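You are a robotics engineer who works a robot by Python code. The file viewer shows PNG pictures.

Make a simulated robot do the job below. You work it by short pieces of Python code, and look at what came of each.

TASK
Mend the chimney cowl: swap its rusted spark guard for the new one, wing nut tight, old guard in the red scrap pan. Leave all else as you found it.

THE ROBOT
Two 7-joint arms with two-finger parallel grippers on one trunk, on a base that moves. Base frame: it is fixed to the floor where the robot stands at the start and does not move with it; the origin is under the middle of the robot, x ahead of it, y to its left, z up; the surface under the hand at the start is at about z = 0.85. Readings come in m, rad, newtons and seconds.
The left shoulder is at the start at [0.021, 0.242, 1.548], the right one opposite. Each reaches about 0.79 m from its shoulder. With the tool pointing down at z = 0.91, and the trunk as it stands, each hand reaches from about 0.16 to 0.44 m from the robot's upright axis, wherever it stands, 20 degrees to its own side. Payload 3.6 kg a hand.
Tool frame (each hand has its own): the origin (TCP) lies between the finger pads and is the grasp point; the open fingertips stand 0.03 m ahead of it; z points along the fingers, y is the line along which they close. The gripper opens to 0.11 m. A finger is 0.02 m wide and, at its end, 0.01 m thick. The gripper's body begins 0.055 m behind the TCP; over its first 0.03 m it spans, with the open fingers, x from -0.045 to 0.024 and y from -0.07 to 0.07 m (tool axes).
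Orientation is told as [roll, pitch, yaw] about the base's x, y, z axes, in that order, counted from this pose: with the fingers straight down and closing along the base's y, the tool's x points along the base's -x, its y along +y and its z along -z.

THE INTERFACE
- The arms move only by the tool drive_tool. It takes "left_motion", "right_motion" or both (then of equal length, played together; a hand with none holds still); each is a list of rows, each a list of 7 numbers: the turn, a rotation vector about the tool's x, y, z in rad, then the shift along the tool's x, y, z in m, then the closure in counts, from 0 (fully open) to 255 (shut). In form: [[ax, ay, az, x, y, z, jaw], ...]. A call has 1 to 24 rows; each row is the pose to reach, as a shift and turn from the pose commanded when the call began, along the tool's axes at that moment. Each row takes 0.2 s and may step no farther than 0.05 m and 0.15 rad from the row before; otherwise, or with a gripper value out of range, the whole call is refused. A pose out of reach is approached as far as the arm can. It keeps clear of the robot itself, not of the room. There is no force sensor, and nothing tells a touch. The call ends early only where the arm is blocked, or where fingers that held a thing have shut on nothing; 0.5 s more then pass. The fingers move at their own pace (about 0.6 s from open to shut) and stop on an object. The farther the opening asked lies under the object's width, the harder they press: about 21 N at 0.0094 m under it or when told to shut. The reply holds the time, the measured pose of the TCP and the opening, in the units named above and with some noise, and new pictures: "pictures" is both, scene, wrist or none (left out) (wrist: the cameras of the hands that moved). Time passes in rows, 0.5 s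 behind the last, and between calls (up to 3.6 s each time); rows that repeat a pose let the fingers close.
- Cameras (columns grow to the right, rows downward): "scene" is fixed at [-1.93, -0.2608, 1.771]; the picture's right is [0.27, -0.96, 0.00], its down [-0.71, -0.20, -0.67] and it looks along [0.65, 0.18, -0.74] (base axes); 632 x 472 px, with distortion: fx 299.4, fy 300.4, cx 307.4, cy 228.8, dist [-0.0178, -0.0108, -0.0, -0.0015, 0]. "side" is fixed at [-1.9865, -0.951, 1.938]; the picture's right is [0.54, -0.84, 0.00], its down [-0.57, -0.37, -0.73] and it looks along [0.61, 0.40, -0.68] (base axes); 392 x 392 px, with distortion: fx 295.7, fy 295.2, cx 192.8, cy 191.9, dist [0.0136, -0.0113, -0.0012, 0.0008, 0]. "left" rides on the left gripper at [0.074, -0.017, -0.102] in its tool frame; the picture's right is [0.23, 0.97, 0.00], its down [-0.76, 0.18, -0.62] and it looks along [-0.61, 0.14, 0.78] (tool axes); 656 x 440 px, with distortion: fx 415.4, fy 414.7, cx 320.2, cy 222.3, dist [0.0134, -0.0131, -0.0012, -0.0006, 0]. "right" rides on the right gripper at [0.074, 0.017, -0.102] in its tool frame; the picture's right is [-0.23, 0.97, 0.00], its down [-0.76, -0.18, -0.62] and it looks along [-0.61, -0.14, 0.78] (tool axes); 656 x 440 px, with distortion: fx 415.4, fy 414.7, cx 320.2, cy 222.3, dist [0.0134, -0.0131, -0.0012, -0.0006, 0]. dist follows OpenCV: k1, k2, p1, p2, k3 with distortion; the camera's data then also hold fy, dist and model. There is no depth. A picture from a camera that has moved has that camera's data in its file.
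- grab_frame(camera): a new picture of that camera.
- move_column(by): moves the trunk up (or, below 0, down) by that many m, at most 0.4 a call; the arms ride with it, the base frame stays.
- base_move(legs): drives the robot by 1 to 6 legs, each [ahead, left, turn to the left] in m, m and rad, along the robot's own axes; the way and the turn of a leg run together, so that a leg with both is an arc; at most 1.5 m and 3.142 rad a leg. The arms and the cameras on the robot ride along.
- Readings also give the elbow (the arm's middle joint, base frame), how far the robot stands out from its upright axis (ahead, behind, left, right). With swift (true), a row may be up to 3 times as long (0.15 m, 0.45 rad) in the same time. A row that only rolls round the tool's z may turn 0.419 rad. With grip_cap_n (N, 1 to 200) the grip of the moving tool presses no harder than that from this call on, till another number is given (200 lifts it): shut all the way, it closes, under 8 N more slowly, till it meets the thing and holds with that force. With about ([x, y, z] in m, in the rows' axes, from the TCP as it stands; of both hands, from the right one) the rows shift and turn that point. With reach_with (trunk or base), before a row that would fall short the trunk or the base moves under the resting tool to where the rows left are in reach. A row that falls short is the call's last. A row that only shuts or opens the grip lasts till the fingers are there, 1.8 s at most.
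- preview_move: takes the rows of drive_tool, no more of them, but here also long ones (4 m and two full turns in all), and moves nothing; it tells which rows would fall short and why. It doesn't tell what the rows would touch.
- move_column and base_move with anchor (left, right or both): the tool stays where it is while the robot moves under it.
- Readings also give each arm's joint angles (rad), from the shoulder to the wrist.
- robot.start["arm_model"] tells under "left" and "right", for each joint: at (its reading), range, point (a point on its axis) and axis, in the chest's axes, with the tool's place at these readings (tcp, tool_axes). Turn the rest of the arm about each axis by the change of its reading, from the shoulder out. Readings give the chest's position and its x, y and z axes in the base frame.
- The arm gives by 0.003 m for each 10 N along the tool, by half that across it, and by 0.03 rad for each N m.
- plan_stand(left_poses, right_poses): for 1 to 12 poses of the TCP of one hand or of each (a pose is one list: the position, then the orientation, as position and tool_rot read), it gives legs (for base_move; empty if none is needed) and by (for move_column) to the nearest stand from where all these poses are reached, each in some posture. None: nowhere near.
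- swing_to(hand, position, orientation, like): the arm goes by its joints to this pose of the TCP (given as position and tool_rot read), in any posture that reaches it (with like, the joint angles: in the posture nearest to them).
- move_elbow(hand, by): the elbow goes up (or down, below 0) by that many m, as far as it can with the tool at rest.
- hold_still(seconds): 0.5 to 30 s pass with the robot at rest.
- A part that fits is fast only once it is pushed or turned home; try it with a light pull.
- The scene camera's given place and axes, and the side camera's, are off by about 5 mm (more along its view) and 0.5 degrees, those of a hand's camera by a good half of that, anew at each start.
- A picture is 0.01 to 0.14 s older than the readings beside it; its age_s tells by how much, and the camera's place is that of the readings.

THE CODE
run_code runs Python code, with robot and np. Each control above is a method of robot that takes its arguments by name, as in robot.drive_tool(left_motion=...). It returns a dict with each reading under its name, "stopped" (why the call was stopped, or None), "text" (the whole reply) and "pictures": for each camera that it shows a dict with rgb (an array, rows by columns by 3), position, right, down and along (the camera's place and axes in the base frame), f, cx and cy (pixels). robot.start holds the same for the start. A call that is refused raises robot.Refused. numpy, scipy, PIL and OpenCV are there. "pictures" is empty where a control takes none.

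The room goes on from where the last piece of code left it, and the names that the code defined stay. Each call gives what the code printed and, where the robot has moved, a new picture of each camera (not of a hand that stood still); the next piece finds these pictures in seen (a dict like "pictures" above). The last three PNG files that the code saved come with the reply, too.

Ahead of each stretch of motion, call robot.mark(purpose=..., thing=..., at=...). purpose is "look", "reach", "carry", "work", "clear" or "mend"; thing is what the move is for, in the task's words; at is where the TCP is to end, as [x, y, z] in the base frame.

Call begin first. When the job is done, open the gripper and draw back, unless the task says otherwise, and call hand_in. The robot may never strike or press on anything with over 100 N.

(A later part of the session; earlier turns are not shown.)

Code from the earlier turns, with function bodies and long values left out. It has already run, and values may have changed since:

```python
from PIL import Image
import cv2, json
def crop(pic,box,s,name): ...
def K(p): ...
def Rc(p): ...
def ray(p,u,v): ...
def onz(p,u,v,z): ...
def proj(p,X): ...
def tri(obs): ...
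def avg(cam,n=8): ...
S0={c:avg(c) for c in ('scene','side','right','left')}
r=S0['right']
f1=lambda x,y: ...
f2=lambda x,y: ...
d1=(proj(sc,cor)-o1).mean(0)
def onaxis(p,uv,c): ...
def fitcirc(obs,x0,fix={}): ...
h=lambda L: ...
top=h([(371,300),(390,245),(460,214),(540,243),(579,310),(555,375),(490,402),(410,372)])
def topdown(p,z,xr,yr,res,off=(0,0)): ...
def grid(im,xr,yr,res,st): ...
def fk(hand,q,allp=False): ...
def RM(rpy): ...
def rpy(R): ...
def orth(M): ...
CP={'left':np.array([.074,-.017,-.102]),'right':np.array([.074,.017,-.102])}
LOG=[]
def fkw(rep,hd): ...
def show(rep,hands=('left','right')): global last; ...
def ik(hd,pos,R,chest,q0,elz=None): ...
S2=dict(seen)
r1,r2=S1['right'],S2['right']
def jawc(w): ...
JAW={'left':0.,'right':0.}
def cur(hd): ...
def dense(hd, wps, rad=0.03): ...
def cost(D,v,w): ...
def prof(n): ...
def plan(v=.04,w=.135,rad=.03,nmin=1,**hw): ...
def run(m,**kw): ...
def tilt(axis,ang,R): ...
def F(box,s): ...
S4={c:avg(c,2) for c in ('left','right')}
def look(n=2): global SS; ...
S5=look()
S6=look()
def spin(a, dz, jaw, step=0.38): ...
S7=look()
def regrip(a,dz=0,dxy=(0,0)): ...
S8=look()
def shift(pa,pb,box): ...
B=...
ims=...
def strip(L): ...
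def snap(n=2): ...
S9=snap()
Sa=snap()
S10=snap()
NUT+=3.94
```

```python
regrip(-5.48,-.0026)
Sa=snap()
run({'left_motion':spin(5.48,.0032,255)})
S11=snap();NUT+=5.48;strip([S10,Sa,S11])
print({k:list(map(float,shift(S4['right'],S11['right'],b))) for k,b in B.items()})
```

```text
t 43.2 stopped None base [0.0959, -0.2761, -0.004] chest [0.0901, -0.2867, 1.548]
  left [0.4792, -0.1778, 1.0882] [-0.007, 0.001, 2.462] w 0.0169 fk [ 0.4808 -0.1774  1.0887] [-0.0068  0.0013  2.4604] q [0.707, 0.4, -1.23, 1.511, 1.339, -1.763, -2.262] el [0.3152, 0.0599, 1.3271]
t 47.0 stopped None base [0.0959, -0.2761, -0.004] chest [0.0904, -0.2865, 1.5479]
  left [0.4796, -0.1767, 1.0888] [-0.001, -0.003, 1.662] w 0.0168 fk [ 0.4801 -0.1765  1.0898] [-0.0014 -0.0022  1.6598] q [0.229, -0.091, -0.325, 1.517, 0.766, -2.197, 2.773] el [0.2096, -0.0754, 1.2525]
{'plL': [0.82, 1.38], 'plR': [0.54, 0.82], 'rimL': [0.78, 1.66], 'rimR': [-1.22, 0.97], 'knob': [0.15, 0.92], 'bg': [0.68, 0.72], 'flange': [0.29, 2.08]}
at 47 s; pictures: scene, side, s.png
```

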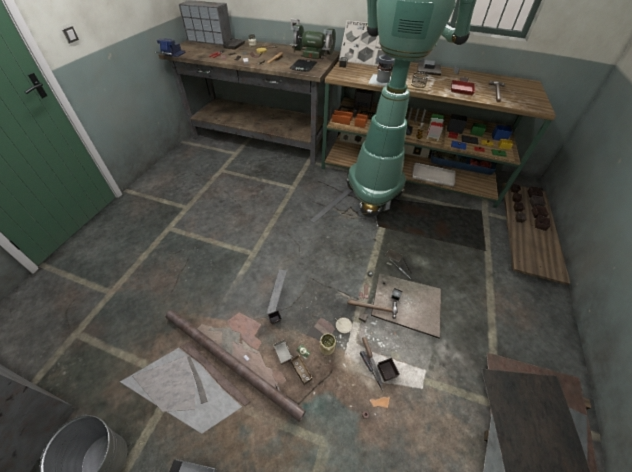

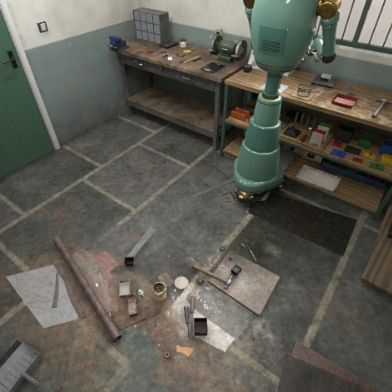

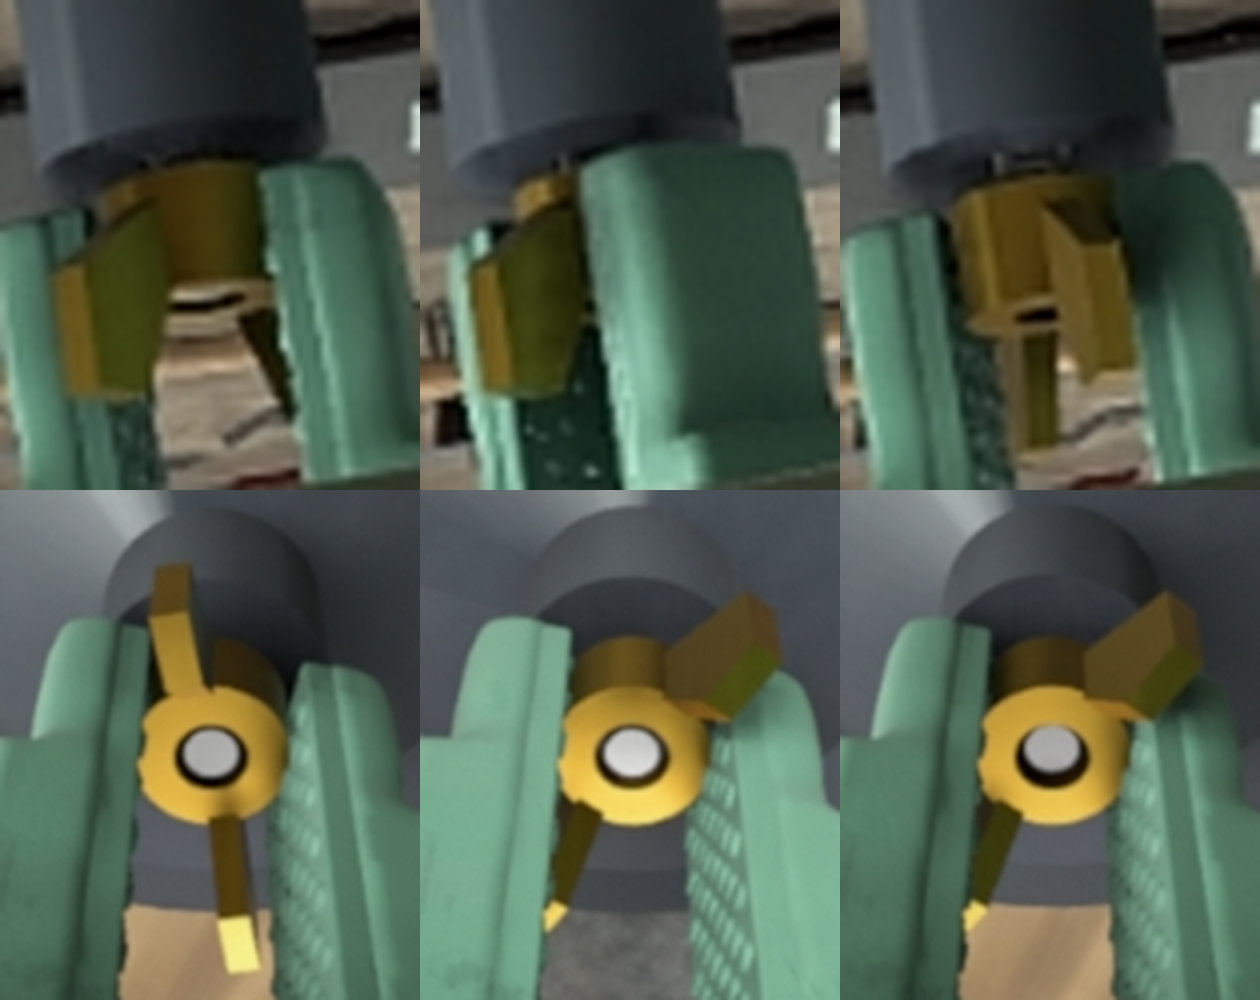

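```python
ENDS=[S8,S9,S10,S11]
def rise(Sp,Sn,off):
    # nut's shift in the right camera (px), less the knob's, between strokes that end with the wings alike
    a=Sp['right']['rgb'].astype(np.float32);b=Sn['right']['rgb'].astype(np.float32)
    y0=int(234+off);up=lambda im:cv2.resize(im,None,fx=6,fy=6,interpolation=cv2.INTER_CUBIC)
    fe=lambda im:(im[...,0]-im[...,2])/(im.sum(2)+30)
    T=up(fe(a[y0-4:y0+30,328:364]));I=up(fe(b[y0-6:y0+42,324:368]))
    _,mx,_,loc=cv2.minMaxLoc(cv2.matchTemplate(I,T,cv2.TM_CCOEFF_NORMED))
    return loc[1]/6-2-float(shift(Sp['right'],Sn['right'],B['knob'])[1]),mx
print(rise(S8,S10,0),rise(S9,S11,1.5))
def stroke():
    global NUT
    a=3.94 if len(ENDS)%2==0 else 5.48
    regrip(-a,-.0021 if len(ENDS)>4 else -.0027)
    run({'left_motion':spin(a,.0021+a*.00125/2/np.pi,255)})
    NUT+=a;ENDS.append(snap())
    d,mx=rise(ENDS[-3],ENDS[-1],(NUT-9.42-6.84)*.3);print('turns',NUT/2/np.pi,'rise px',d,mx)
    return 2.0<d<3.7 and mx>.85 and last['stopped'] is None
for i in range(2):
    if not stroke(): break
strip(ENDS[-3:])
```

```text
(2.95, 0.9591262340545654) (2.736666666666667, 0.9805484414100647)
t 51.1 stopped None base [0.0958, -0.2761, -0.004] chest [0.089, -0.2874, 1.5464]
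  left [0.4788, -0.1792, 1.0887] [-0.001, 0.0, -2.281] w 0.0169 fk [ 0.4791 -0.1796  1.0883] [-0.001  -0.0016 -2.283 ] q [0.604, 0.354, -1.068, 1.51, 1.292, -1.874, -0.756] el [0.2965, 0.0465, 1.3052]
t 54.1 stopped None base [0.0959, -0.2761, -0.004] chest [0.0894, -0.2872, 1.5468]
  left [0.4802, -0.177, 1.0905] [0.002, 0.0, 1.664] w 0.0168 fk [ 0.4803 -0.1764  1.0905] [ 0.0002 -0.0009  1.6666] q [0.23, -0.099, -0.312, 1.518, 0.763, -2.206, 2.773] el [0.2119, -0.0785, 1.2534]
turns 4.087098938599873 rise px 4.513333333333333 0.974062979221344
at 54 s; pictures: scene, side, s.png
```

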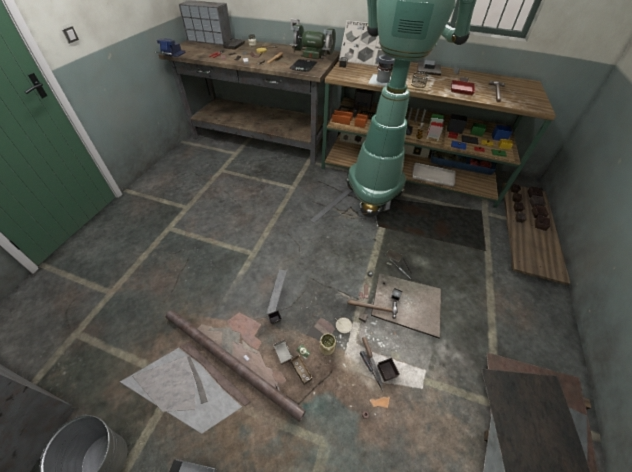

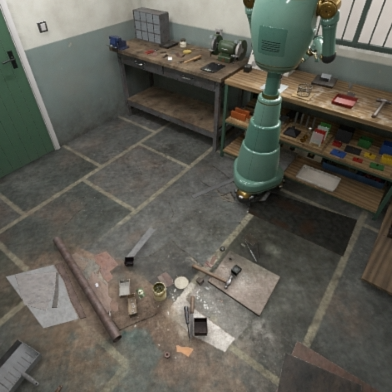

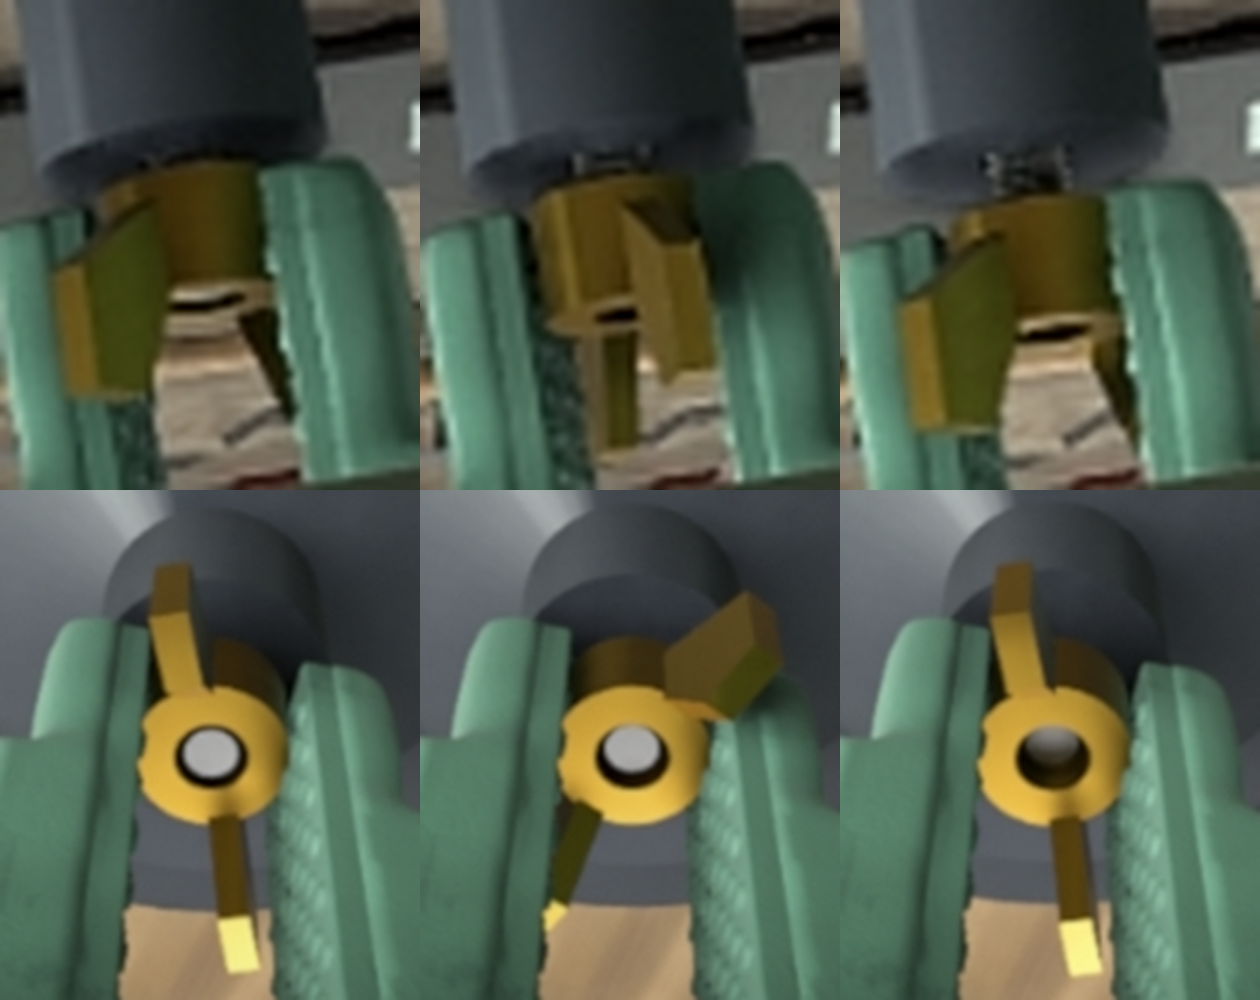

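```python
Sfree=ENDS[-1];Pfree=cur('left')
robot.mark(purpose='carry',thing='wing nut',at=[.48,-.177,1.097])
run({'left_motion':[[0,0,0,0,0,-z,255] for z in (.002,.004,.006)]})
S13=snap();strip([Sfree,S13])
print({k:list(map(float,shift(Sfree['right'],S13['right'],b))) for k,b in B.items()})
```

```text
t 54.9 stopped None base [0.0959, -0.2761, -0.004] chest [0.0892, -0.2867, 1.546]
  left [0.4799, -0.1777, 1.0969] [0.0, -0.002, 1.663] w 0.0168 fk [ 0.4793 -0.1775  1.096 ] [ 0.0003 -0.0001  1.6625] q [0.232, -0.098, -0.319, 1.538, 0.789, -2.241, 2.798] el [0.2122, -0.077, 1.2518]
{'plL': [0.13, 0.01], 'plR': [0.18, -0.04], 'rimL': [0.27, 0.05], 'rimR': [0.15, 0.03], 'knob': [0.18, -0.07], 'bg': [0.11, 0.06], 'flange': [-0.05, 0.04]}
at 55 s; pictures: scene, left, side, s.png
```

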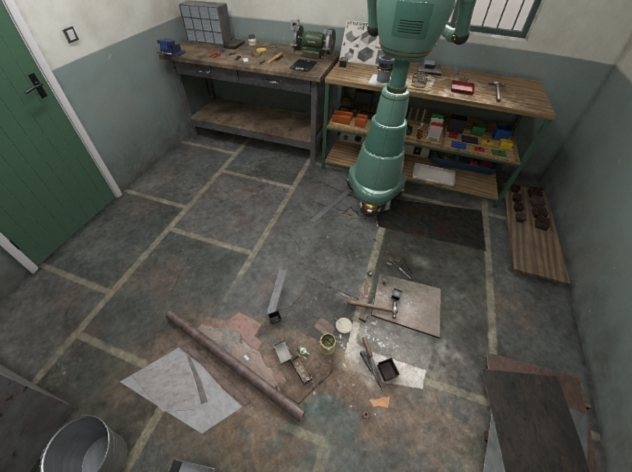

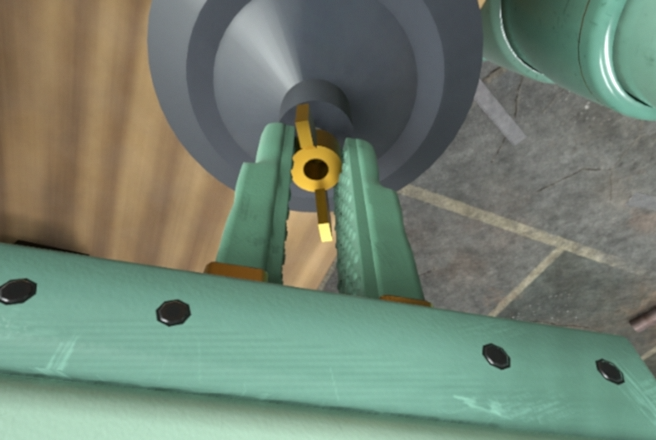

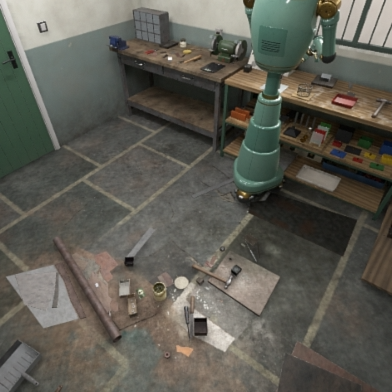

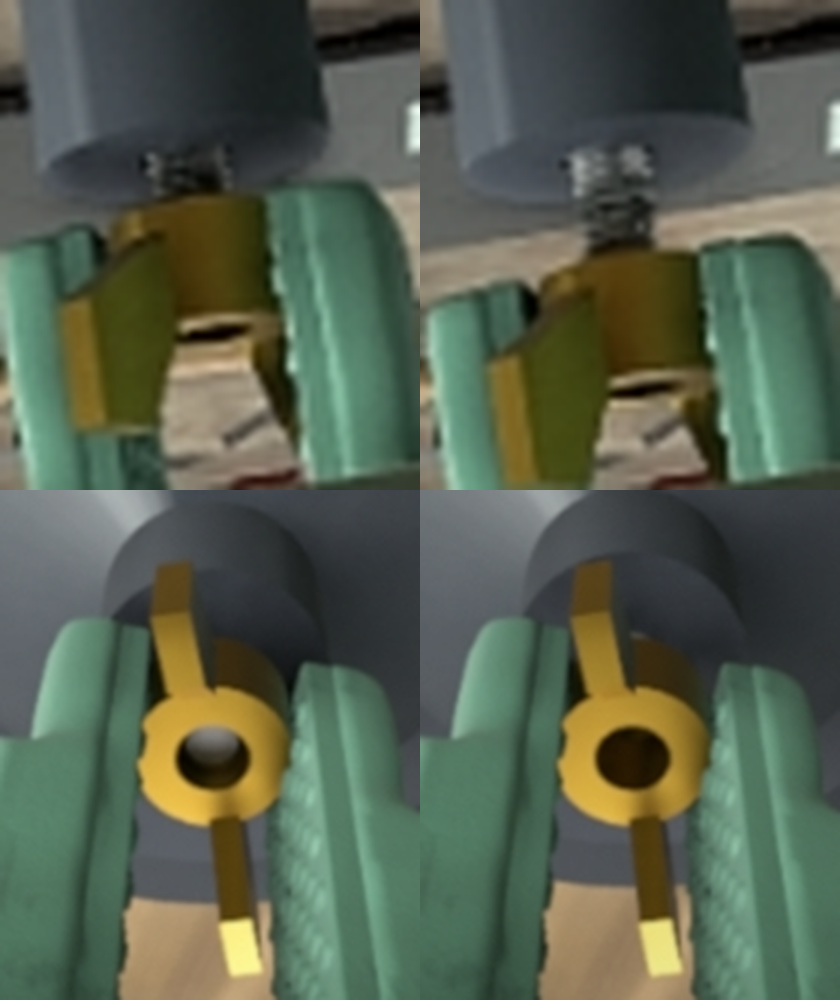

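```python
Lp=np.array([g['left_position'] for g in LOG[4:]]);Lf=np.array([fkw(g,'left')[0] for g in LOG[4:]]);print(Lp.mean(0),Lf.mean(0),Lp.std(0),Lf.std(0))
C=np.array([.4795,-.178]);Pnut=cur('left');RV=RM([0,0,np.pi/2])
def cur(hd):
    t,R=fkw(last,hd)
    return .5*t+.5*np.array(last[hd+'_position']),orth(R+RM(last[hd+'_tool_rot']))
def join(a,b,delay=0):
    (ka,ra),(kb,rb)=list(a.items())[0],list(b.items())[0]
    rb=[[0]*6+[JAW[kb.split('_')[0]]]]*delay+rb;n=max(len(ra),len(rb))
    return {ka:ra+[ra[-1]]*(n-len(ra)),kb:rb+[rb[-1]]*(n-len(rb))}
p=cur('left')[0]
ml=plan(v=.035,rad=.015,left=[(p+[0,0,.03],None,255),([.48,.06,1.135],None,255)])
mr=plan(v=.03,w=.09,rad=.02,right=[([C[0],C[1]-.005,1.095],RV,jawc(.055)),([*C,1.066],RV,jawc(.05))])
m=join(ml,mr,3);print(len(m['left_motion']),robot.preview_move(**m)['text'])
robot.mark(purpose='reach',thing='cowl hood',at=[*C,1.066])
if 'every row' in robot.preview_move(**m)['text']: run(m)
S14=snap();crop(S14['right'],(220,50,460,280),4,'a.png')
```

```text
[ 0.4797 -0.1782  1.0878] [ 0.4794 -0.1781  1.0881] [0.0008 0.0009 0.0032] [0.0011 0.0012 0.0028]
13 every row is in reach
t 59.5 stopped None base [0.0959, -0.2761, -0.004] chest [0.0892, -0.2866, 1.5462]
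  left [0.4824, 0.0586, 1.1363] [-0.001, 0.003, 1.656] w 0.0168 fk [0.4828 0.0591 1.1356] [-0.0022  0.0032  1.6577] q [0.234, 0.106, 0.227, 1.67, 1.033, -2.485, 2.409] el [0.2124, 0.0029, 1.2519]
  right [0.4775, -0.1784, 1.0667] [0.003, -0.006, 1.573] w 0.0518 fk [ 0.4775 -0.178   1.0655] [ 0.0019 -0.0036  1.5749] q [0.829, -0.321, -1.388, 0.675, 1.246, -1.527, -0.086] el [0.3276, -0.3979, 1.3578]
at 60 s; pictures: scene, right, left, side, a.png
```

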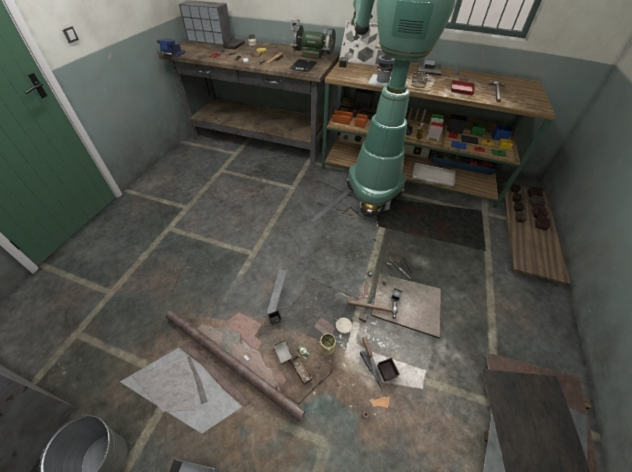

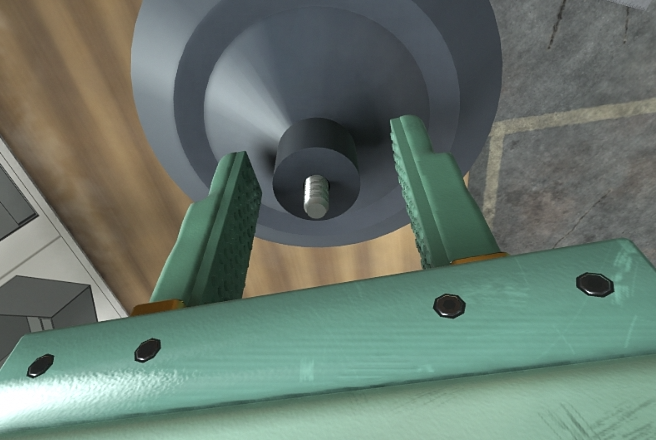

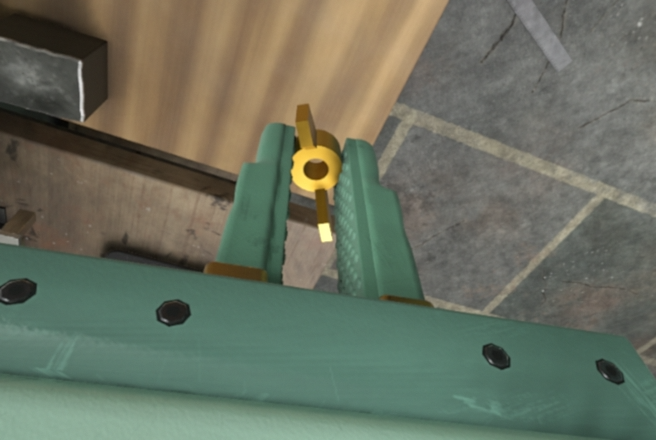

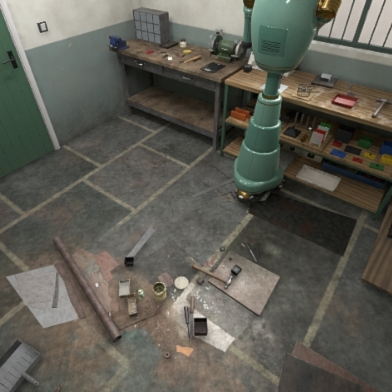

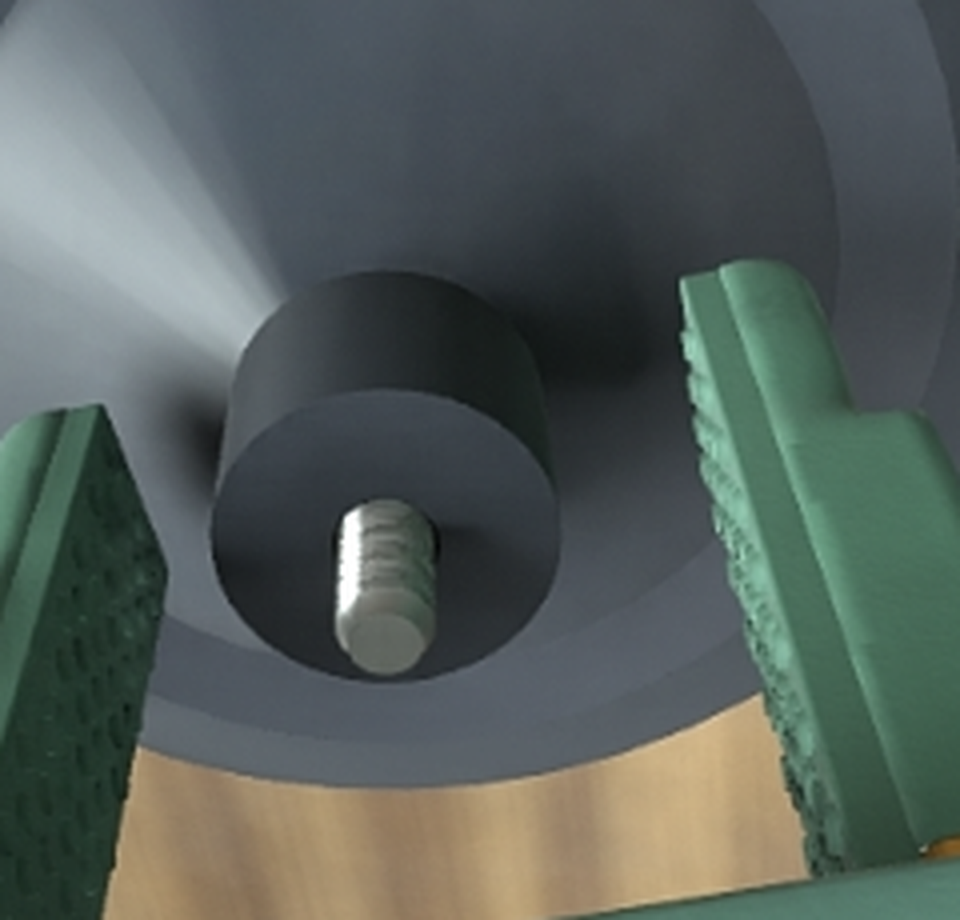

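```python
TC={}
for hd in ('left','right'):
    Ms=[Rc(S[hd])@RM(g[hd+'_tool_rot']) for S,g in ((S0,robot.start),(S14,last))]
    M=orth(np.mean(Ms,0));TC[hd]=dict({k:v for k,v in S0[hd].items() if k!='rgb'},position=CP[hd],right=M[0],down=M[1],along=M[2]);print(M)
t=TC['right'];f=F((220,50),4)
tips=np.array([onz(t,*f(*a),.03) for a in [(103,405),(167,575),(680,278)]]);print(tips)
print([onz(t,*a,.03) for a in [(172,167.3),(192.5,206),(476,102),(477,152)]])
kt=[f(*a) for a in [(211,535),(560,535),(385,389),(385,684),(260,432),(510,432),(262,640),(510,640)]]
print(fitcirc([(t,kt)],[0,0,.013,.0145],{'z':.013}))
print('stud',onz(t,*f(385,643),-.001),onz(t,*f(335,620),0.001),onz(t,*f(437,620),0.001))
t=TC['left'];f=F((220,60),5)
print([onz(t,*f(*a),.03) for a in [(250,308),(755,415),(680,645)]])
f=F((245,80),3);print('nut in left',onz(t,*f(632-420,757-490),.0205))
```

```text
[[ 0.2273  0.9738 -0.0008]
 [-0.7617  0.1772 -0.6232]
 [-0.6067  0.1423  0.7821]]
[[-0.2266  0.974  -0.0007]
 [-0.7624 -0.1778 -0.6222]
 [-0.6062 -0.1405  0.7828]]
[[ 0.0096 -0.0253  0.03  ]
 [-0.0092 -0.0255  0.03  ]
 [ 0.01    0.0263  0.03  ]]
[array([ 0.0092, -0.0537,  0.03  ]), array([-0.0089, -0.0537,  0.03  ]), array([0.0095, 0.0548, 0.03  ]), array([-0.0097,  0.0552,  0.03  ])]
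(array([ 0.0002, -0.0015,  0.013 ,  0.0145]), np.float64(5.95647120785242e-05))
stud [ 0.0007 -0.0014 -0.001 ] [ 0.0022 -0.005   0.001 ] [0.0004 0.0026 0.001 ]
[array([ 0.0106, -0.0198,  0.03  ]), array([0.0106, 0.0161, 0.03  ]), array([-0.0093,  0.0164,  0.03  ])]
nut in left [ 0.0015 -0.0017  0.0205]
at 60 s; pictures: none, as the robot has not moved
```

```python
TC['right']['position']=CP['right']-[.0002,.0005,0];TC['left']['position']=CP['left']-[.0006,-.0018,0]
run({'right_motion':[[0,0,0,0,-.002,.001,round(jawc(.042))],[0,0,0,0,-.002,.001,255]]})
Shood={'right':avg('right',2)};Phood=cur('right');Ghood=LOG[-1]
robot.mark(purpose='carry',thing='cowl hood',at=[.615,-.56,.92])
p,R=Phood;up=R.T@np.array([0,0,1.])
if 0.024<last['right_gripper_width']<0.032:
    run({'right_motion':[[0,0,0,*(up*z),255] for z in (.004,.011,.02,.03,.042,.058,.076,.09)]})
S15=snap();crop(Shood['right'],(220,50,460,280),3,'a.png')
```

```text
t 60.4 stopped None base [0.0959, -0.2761, -0.004] chest [0.0892, -0.2868, 1.5462]
  right [0.4804, -0.1788, 1.0662] [0.001, -0.006, 1.575] w 0.0303 fk [ 0.48   -0.1776  1.065 ] [ 0.0015 -0.0053  1.5769] q [0.833, -0.333, -1.384, 0.646, 1.244, -1.513, -0.108] el [0.3277, -0.3914, 1.3584]
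t 62.4 stopped None base [0.0959, -0.2761, -0.004] chest [0.0893, -0.2867, 1.5465]
  right [0.4796, -0.178, 1.1555] [0.001, -0.006, 1.575] w 0.0303 fk [ 0.4802 -0.1783  1.1542] [ 0.0007 -0.0041  1.5772] q [0.934, -0.202, -1.353, 1.049, 1.454, -1.859, 0.204] el [0.3595, -0.4303, 1.3751]
at 62 s; pictures: scene, right, side, a.png
```

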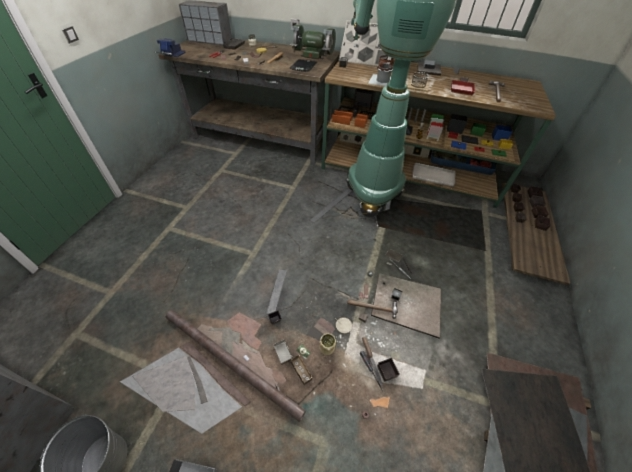

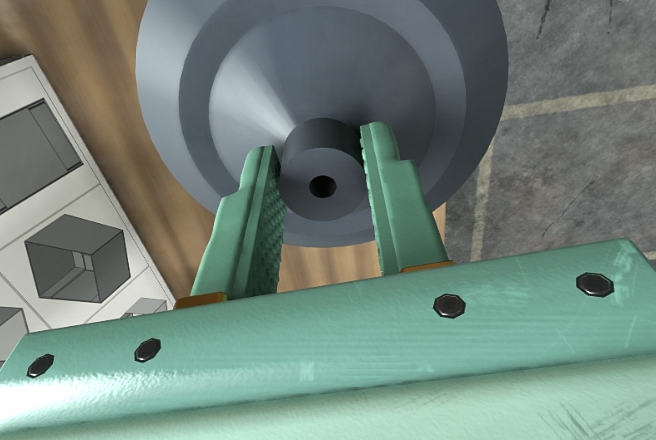

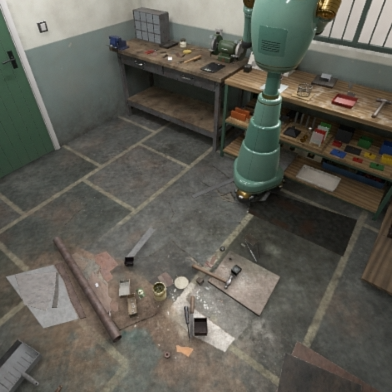

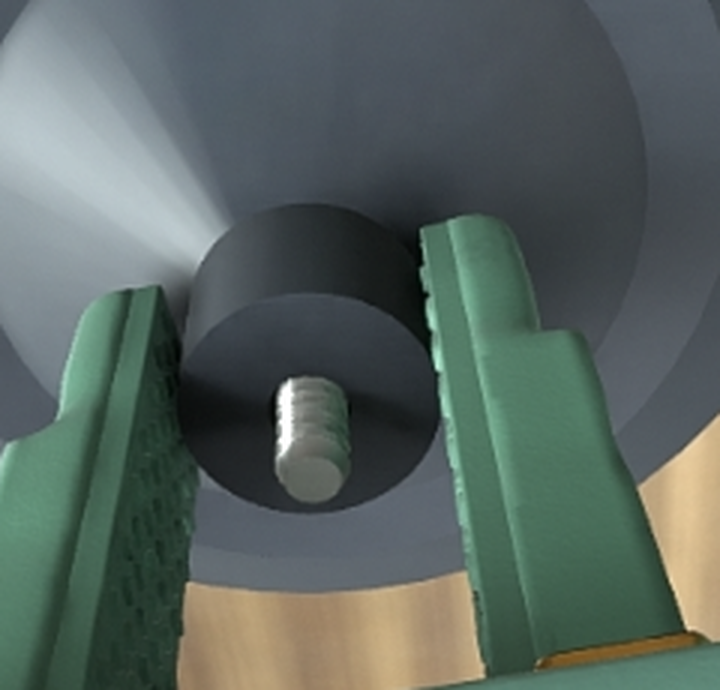

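```python
s=avg('scene',8);crop(s,(360,25,410,92),14,'a.png')
print(proj(s,[[.48,-.178,z] for z in (1.085,1.067,1.005,.94)])-d1)
m=plan(v=.04,right=[([.50,-.32,1.155],RV,255),([.605,-.555,1.13],RV,255)]);print(robot.preview_move(**m)['text'])
xr,yr=(.35,.8),(-.9,-.3)
im=grid(topdown(S2['right'],.85,xr,yr,.0006),xr,yr,.0006,.05)
cv2.circle(im,(int((yr[1]+.56)/.0006),int((xr[1]-.615)/.0006)),int(.08/.0006),(255,0,0),2);Image.fromarray(im).save('b.png')
```

```text
[[388.2574  45.9049]
 [387.7809  48.7034]
 [386.1766  58.1021]
 [384.5547  67.5702]]
every row is in reach
at 62 s; pictures: scene, side, a.png, b.png
```

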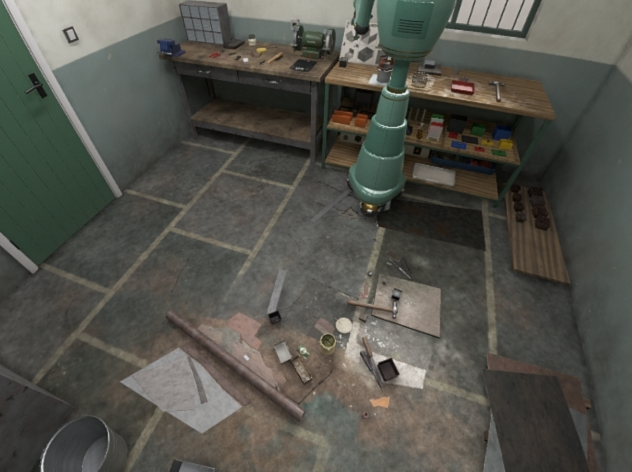

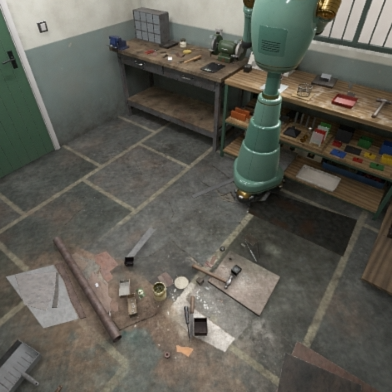

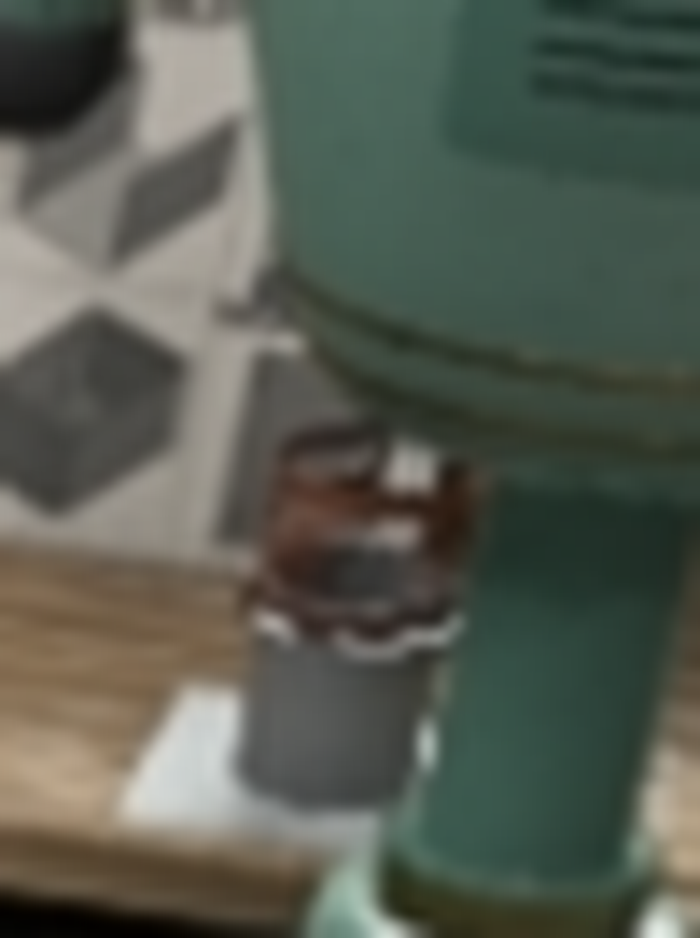

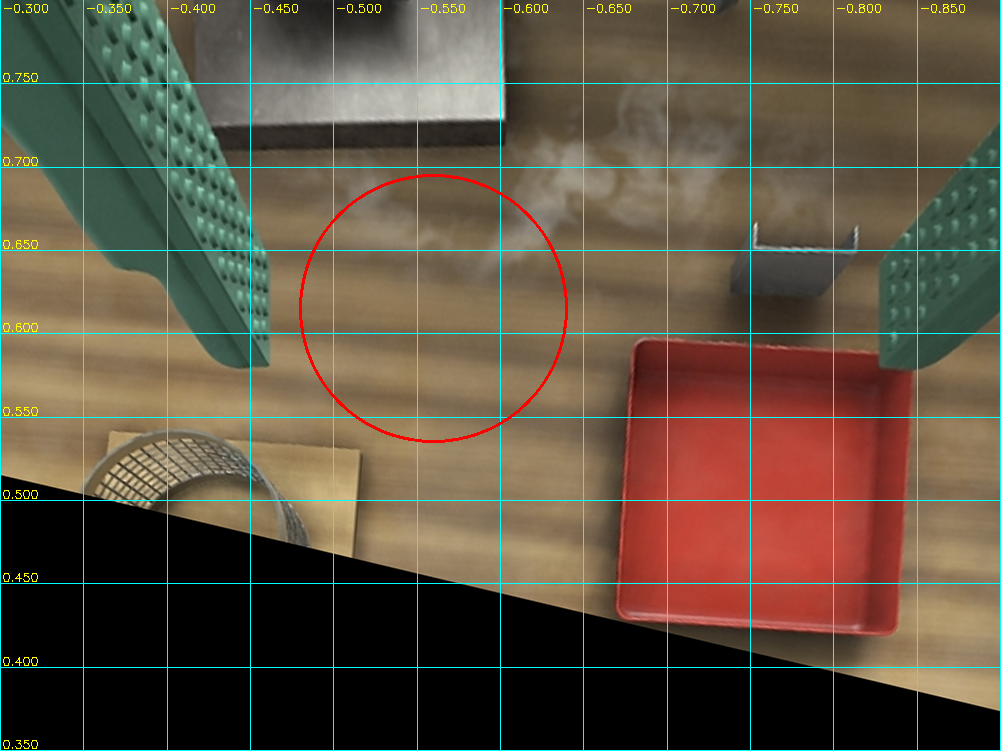

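```python
H=np.array([.607,-.575])
robot.mark(purpose='carry',thing='cowl hood',at=[*H,.92])
m=plan(v=.042,right=[([.50,-.30,1.157],RV,255),([*H,1.125],RV,255)]);tx=robot.preview_move(**m)['text'];print(tx)
if 'every row' in tx:
    run(m)
    show(robot.move_column(by=-.175));print(last['text'][-100:])
```

```text
every row is in reach
t 65.3 stopped None base [0.0959, -0.2761, -0.004] chest [0.0884, -0.2881, 1.5483]
  right [0.6077, -0.574, 1.1272] [0.004, 0.005, 1.568] w 0.0303 fk [ 0.6053 -0.5738  1.1278] [0.0025 0.0019 1.567 ] q [0.916, 0.527, -1.087, 1.033, 1.531, -1.665, -0.648] el [0.348, -0.6577, 1.3874]
t 68.0 stopped None base [0.0959, -0.2761, -0.004] chest [0.1004, -0.2855, 1.3736]
  left [0.4813, 0.0596, 0.9609] [-0.001, 0.003, 1.656] w 0.0168 fk [0.4817 0.0593 0.9625] [-0.0029  0.004   1.6566] q [0.227, 0.096, 0.239, 1.721, 1.052, -2.512, 2.421] el [0.2119, 0.0018, 1.0738]
  right [0.6074, -0.5745, 0.9518] [0.004, 0.005, 1.568] w 0.0303 fk [ 0.6066 -0.5731  0.9527] [0.0031 0.0027 1.5666] q [0.845, 0.522, -0.911, 1.107, 1.452, -1.77, -0.618] el [0.3392, -0.6589, 1.1899]
5, 1.3736]
chest axes: [[0.9996, -0.003, -0.0295], [0.0032, 1.0, 0.0057], [0.0295, -0.0058, 0.9995]]
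at 68 s; pictures: scene, right, left, side
```

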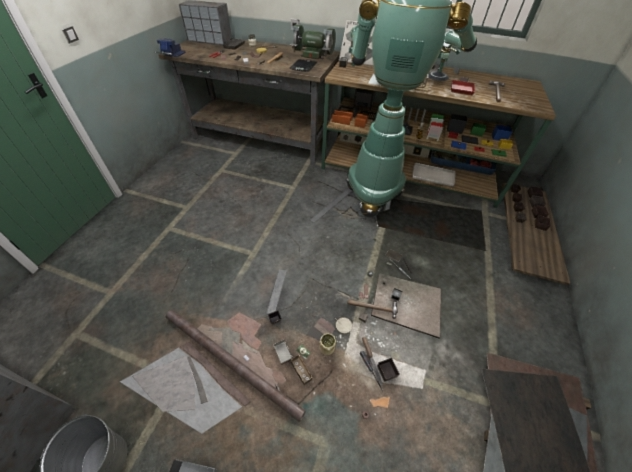

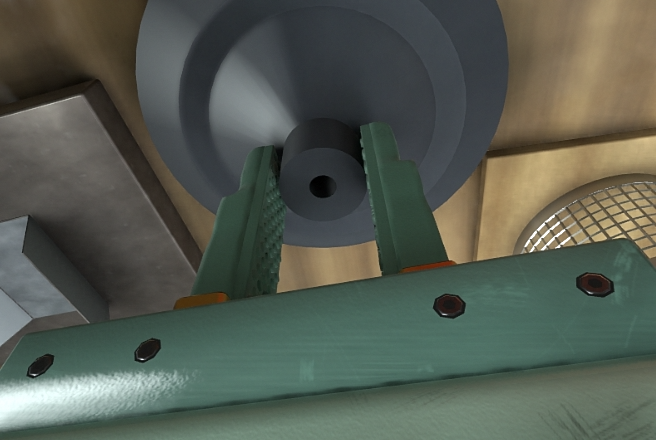

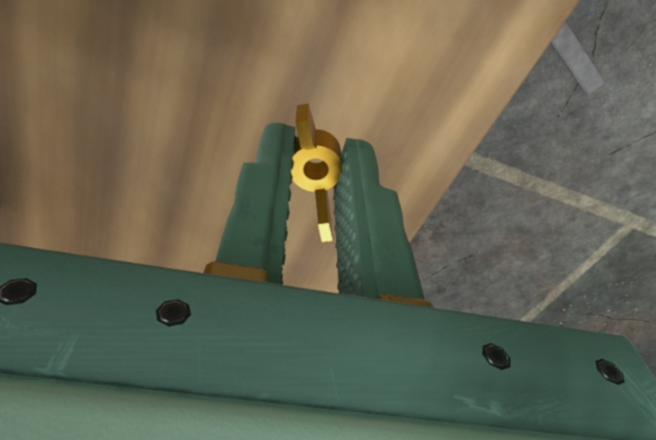

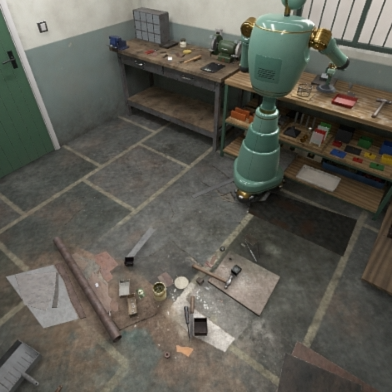

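```python
S16=dict(seen)
m=plan(v=.011,right=[([*H,.9195],RV,255)]);print(robot.preview_move(**m)['text'])
run(m);S17=snap()
print([shift(S16['right'],S17['right'],b) for b in [(305,172,340,202),(125,30,160,90),(300,232,360,255)]])
crop(avg('side',8),(300,55,360,105),14,'a.png')
```

```text
every row is in reach
t 69.1 stopped None base [0.0959, -0.2761, -0.004] chest [0.1008, -0.2855, 1.3735]
  right [0.6089, -0.574, 0.9205] [-0.001, -0.002, 1.567] w 0.0303 fk [ 0.6082 -0.5743  0.9212] [-0.0015 -0.0013  1.5664] q [0.827, 0.476, -0.915, 0.991, 1.382, -1.655, -0.719] el [0.3415, -0.6436, 1.185]
[array([ 0.14, -0.09]), array([ 4. , -0.1]), array([-2.83,  0.48])]
at 69 s; pictures: scene, right, side, a.png
```

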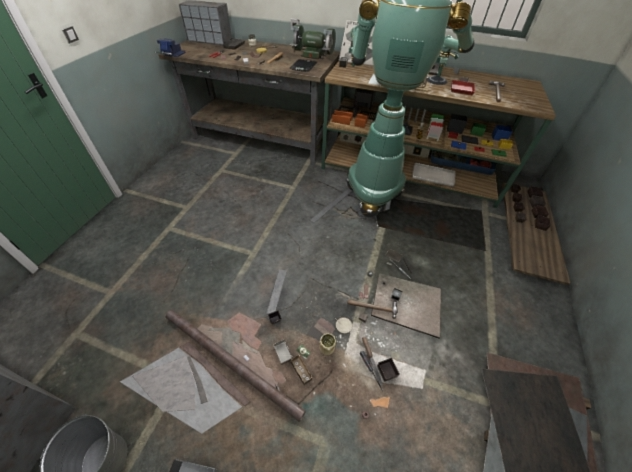

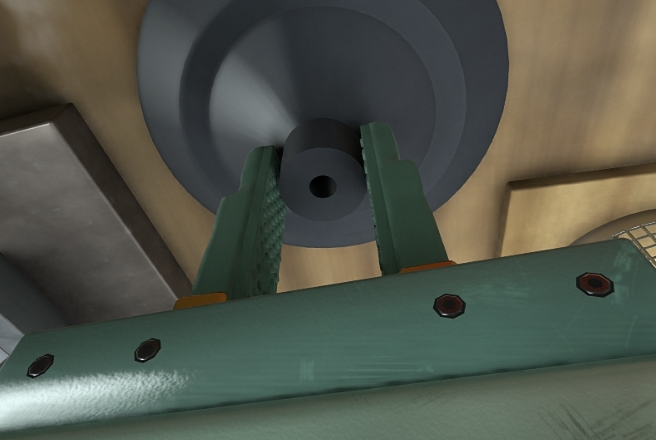

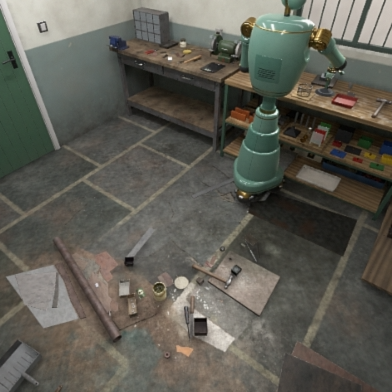

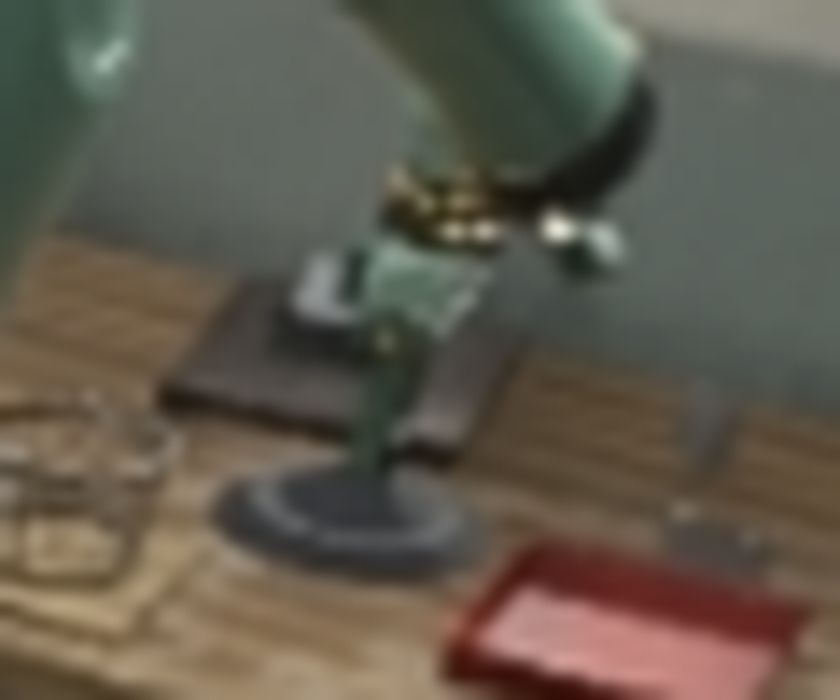

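```python
robot.mark(purpose='clear',thing='cowl hood',at=[*H,.92])
run({'right_motion':[[0,0,0,0,0,.0008,round(jawc(.05))]]})
Hdown=cur('right');S18={'right':avg('right',2)}
robot.mark(purpose='reach',thing='rusted spark guard',at=[.428,-.178,1.06])
m=plan(v=.042,rad=.03,right=[([*H,.995],RV,jawc(.05)),([.45,-.30,1.06],RV,jawc(.035)),([.428,-.178,1.06],RV,jawc(.03))]);tx=robot.preview_move(**m)['text'];print(tx)
if 'every row' in tx: run(m)
S19=snap();crop(S18['right'],(0,0,656,440),1,'a.png');crop(S19['right'],(60,0,460,280),3,'b.png')
```

```text
t 70.3 stopped None base [0.0959, -0.2761, -0.004] chest [0.1006, -0.2855, 1.3734]
  right [0.6072, -0.5762, 0.919] [-0.002, -0.003, 1.567] w 0.0506 fk [ 0.607  -0.5757  0.9205] [-0.0036 -0.0035  1.5663] q [0.822, 0.482, -0.913, 0.998, 1.382, -1.651, -0.721] el [0.339, -0.645, 1.1818]
every row is in reach
t 73.5 stopped None base [0.0959, -0.2761, -0.004] chest [0.1003, -0.2854, 1.371]
  right [0.4241, -0.1809, 1.0573] [0.004, 0.001, 1.571] w 0.0302 fk [ 0.4242 -0.1804  1.0574] [0.0035 0.0021 1.5717] q [1.018, -0.115, -1.365, 1.504, 1.754, -2.22, 0.71] el [0.381, -0.457, 1.2072]
at 73 s; pictures: scene, right, side, a.png, b.png
```

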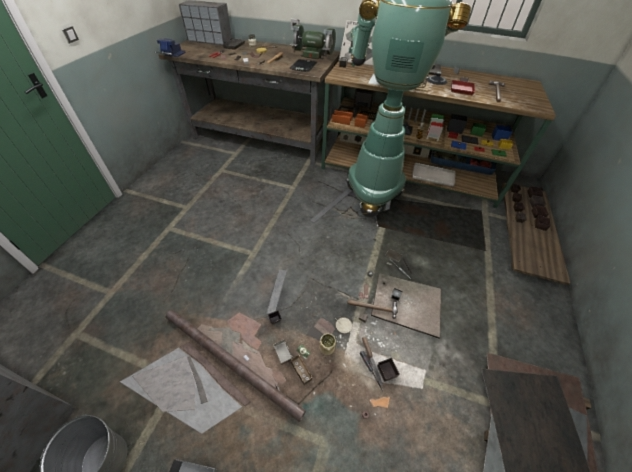

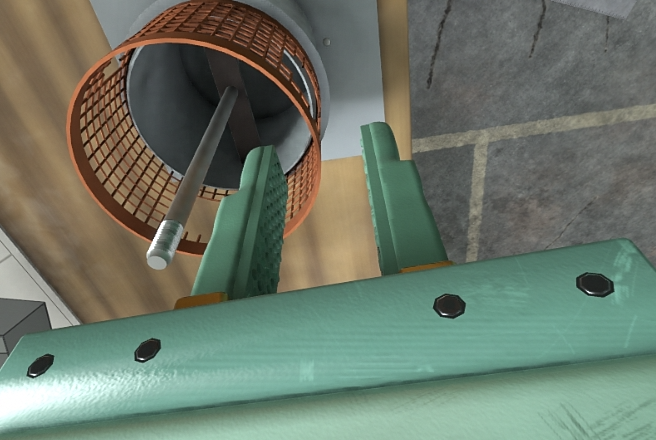

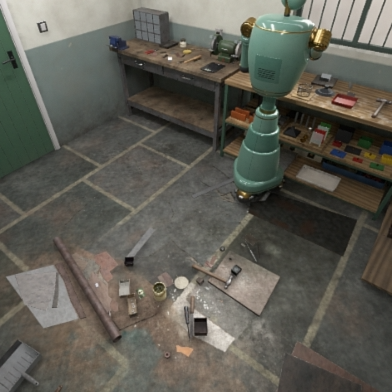

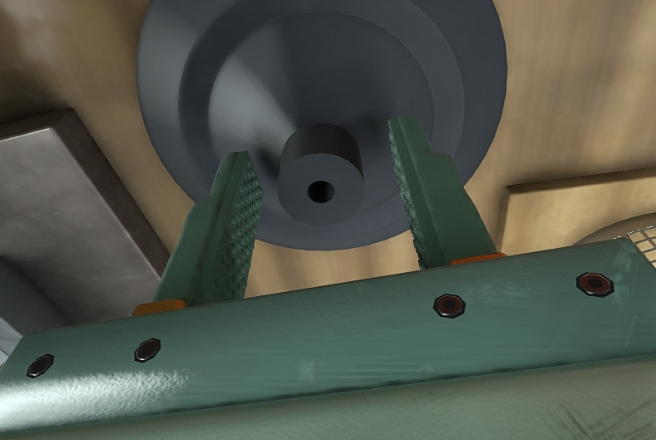

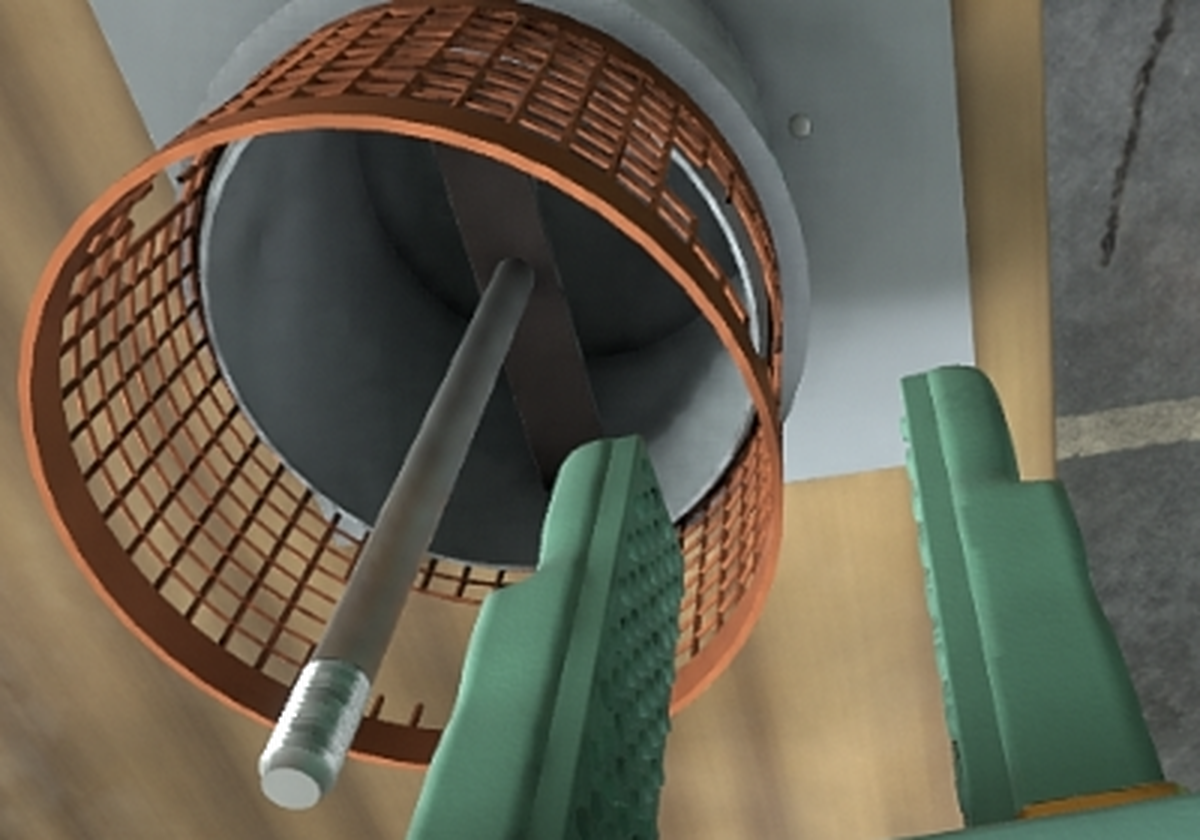

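```python
def wc(hd,pic,pose=None):
    p,R=cur(hd) if pose is None else pose;t=TC[hd]
    return dict(pic,position=p+R@t['position'],right=R@t['right'],down=R@t['down'],along=R@t['along'])
w19=wc('right',S19['right']);P19=cur('right');f=F((60,0),3)
out=[f(*a) for a in [(19,390),(45,275),(100,193),(180,142),(330,113),(480,137),(620,210),(730,325),(778,430),(782,520),(745,640),(400,768),(230,712),(110,605),(40,480)]]
for z in (1.003,1.008,1.013): print(fitcirc([(w19,out)],[.48,-.178,1.008,.053],{'z':z}))
pin=[f(*a) for a in [(207,270),(225,165),(240,380),(320,492),(480,556),(720,470),(752,330),(680,170)]]
print('pipe in',fitcirc([(w19,pin)],[.48,-.178,.955,.047],{'z':.9555}))
print('flange',fitcirc([(w19,[f(*a) for a in [(235,50),(285,8),(620,5),(720,85),(785,200),(809,320),(790,410)]])],[.48,-.178,.955,.047],{'z':.9415}))
print('stud top',onz(w19,*f(293,788),1.067),onz(w19,*f(293,788),1.066))
print('studtop tri',tri([(w19,*f(293,788)),(wc('right',Shood['right'],Phood),220+313/3-.5,50+478/3-.5)]))
def draw(p,circs,name,box=(0,0,656,300),s=2):
    im=np.array(Image.fromarray(p['rgb']).crop(box).resize(((box[2]-box[0])*s,(box[3]-box[1])*s),Image.LANCZOS))
    a=np.linspace(0,2*np.pi,90)
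    for (x,y,z,rr),col in circs:
        for u,v in proj(p,np.c_[x+rr*np.cos(a),y+rr*np.sin(a),a*0+z]):
            cv2.circle(im,(int((u+.5-box[0])*s),int((v+.5-box[1])*s)),1,col,-1)
    Image.fromarray(im).save(name)
top1=[(272.5,105),(283,70),(325,50.5),(368,68),(384,105),(370,142),(328,158.5),(286,141)]
print('new top',fitcirc([(r,top),(r1,top1)],[.46,-.44,.92,.053]))
```

```text
(array([ 0.4801, -0.175 ,  1.003 ,  0.0534]), np.float64(0.0003680509815871634))
(array([ 0.4778, -0.1776,  1.008 ,  0.0517]), np.float64(0.0003562954415026118))
(array([ 0.4755, -0.1801,  1.013 ,  0.05  ]), np.float64(0.00034453990141817815))
pipe in (array([ 0.4771, -0.1789,  0.9555,  0.0458]), np.float64(0.0007955445130945464))
flange (array([ 0.4777, -0.178 ,  0.9415,  0.0562]), np.float64(0.0002490833679248439))
stud top [ 0.4764 -0.1791  1.067 ] [ 0.4771 -0.1783  1.066 ]
studtop tri (array([ 0.4803, -0.1748,  1.0616]), [array([-0.1, -0.2]), array([0.1, 0.2])])
new top (array([ 0.4646, -0.4386,  0.915 ,  0.0544]), np.float64(0.0008669328914788499))
at 73 s; pictures: none, as the robot has not moved
```

```python
G=np.array([.4279,-.177])
robot.mark(purpose='reach',thing='rusted spark guard',at=[*G,1.018])
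m=plan(v=.016,right=[([*G,1.018],RV,jawc(.018))]);print(robot.preview_move(**m)['text'])
m['right_motion'].append(m['right_motion'][-1][:6]+[255])
run(m)
S20={'right':avg('right',3)};P20=cur('right')
crop(S20['right'],(0,0,460,340),2.5,'a.png')
```

```text
every row is in reach
t 74.7 stopped None base [0.0959, -0.2761, -0.004] chest [0.0998, -0.2857, 1.371]
  right [0.428, -0.1746, 1.0187] [-0.004, -0.002, 1.571] w 0.0026 fk [ 0.4276 -0.1754  1.0176] [-0.0025 -0.0011  1.5706] q [0.935, -0.134, -1.372, 1.41, 1.59, -2.117, 0.578] el [0.3655, -0.452, 1.1857]
at 75 s; pictures: scene, right, side, a.png
```

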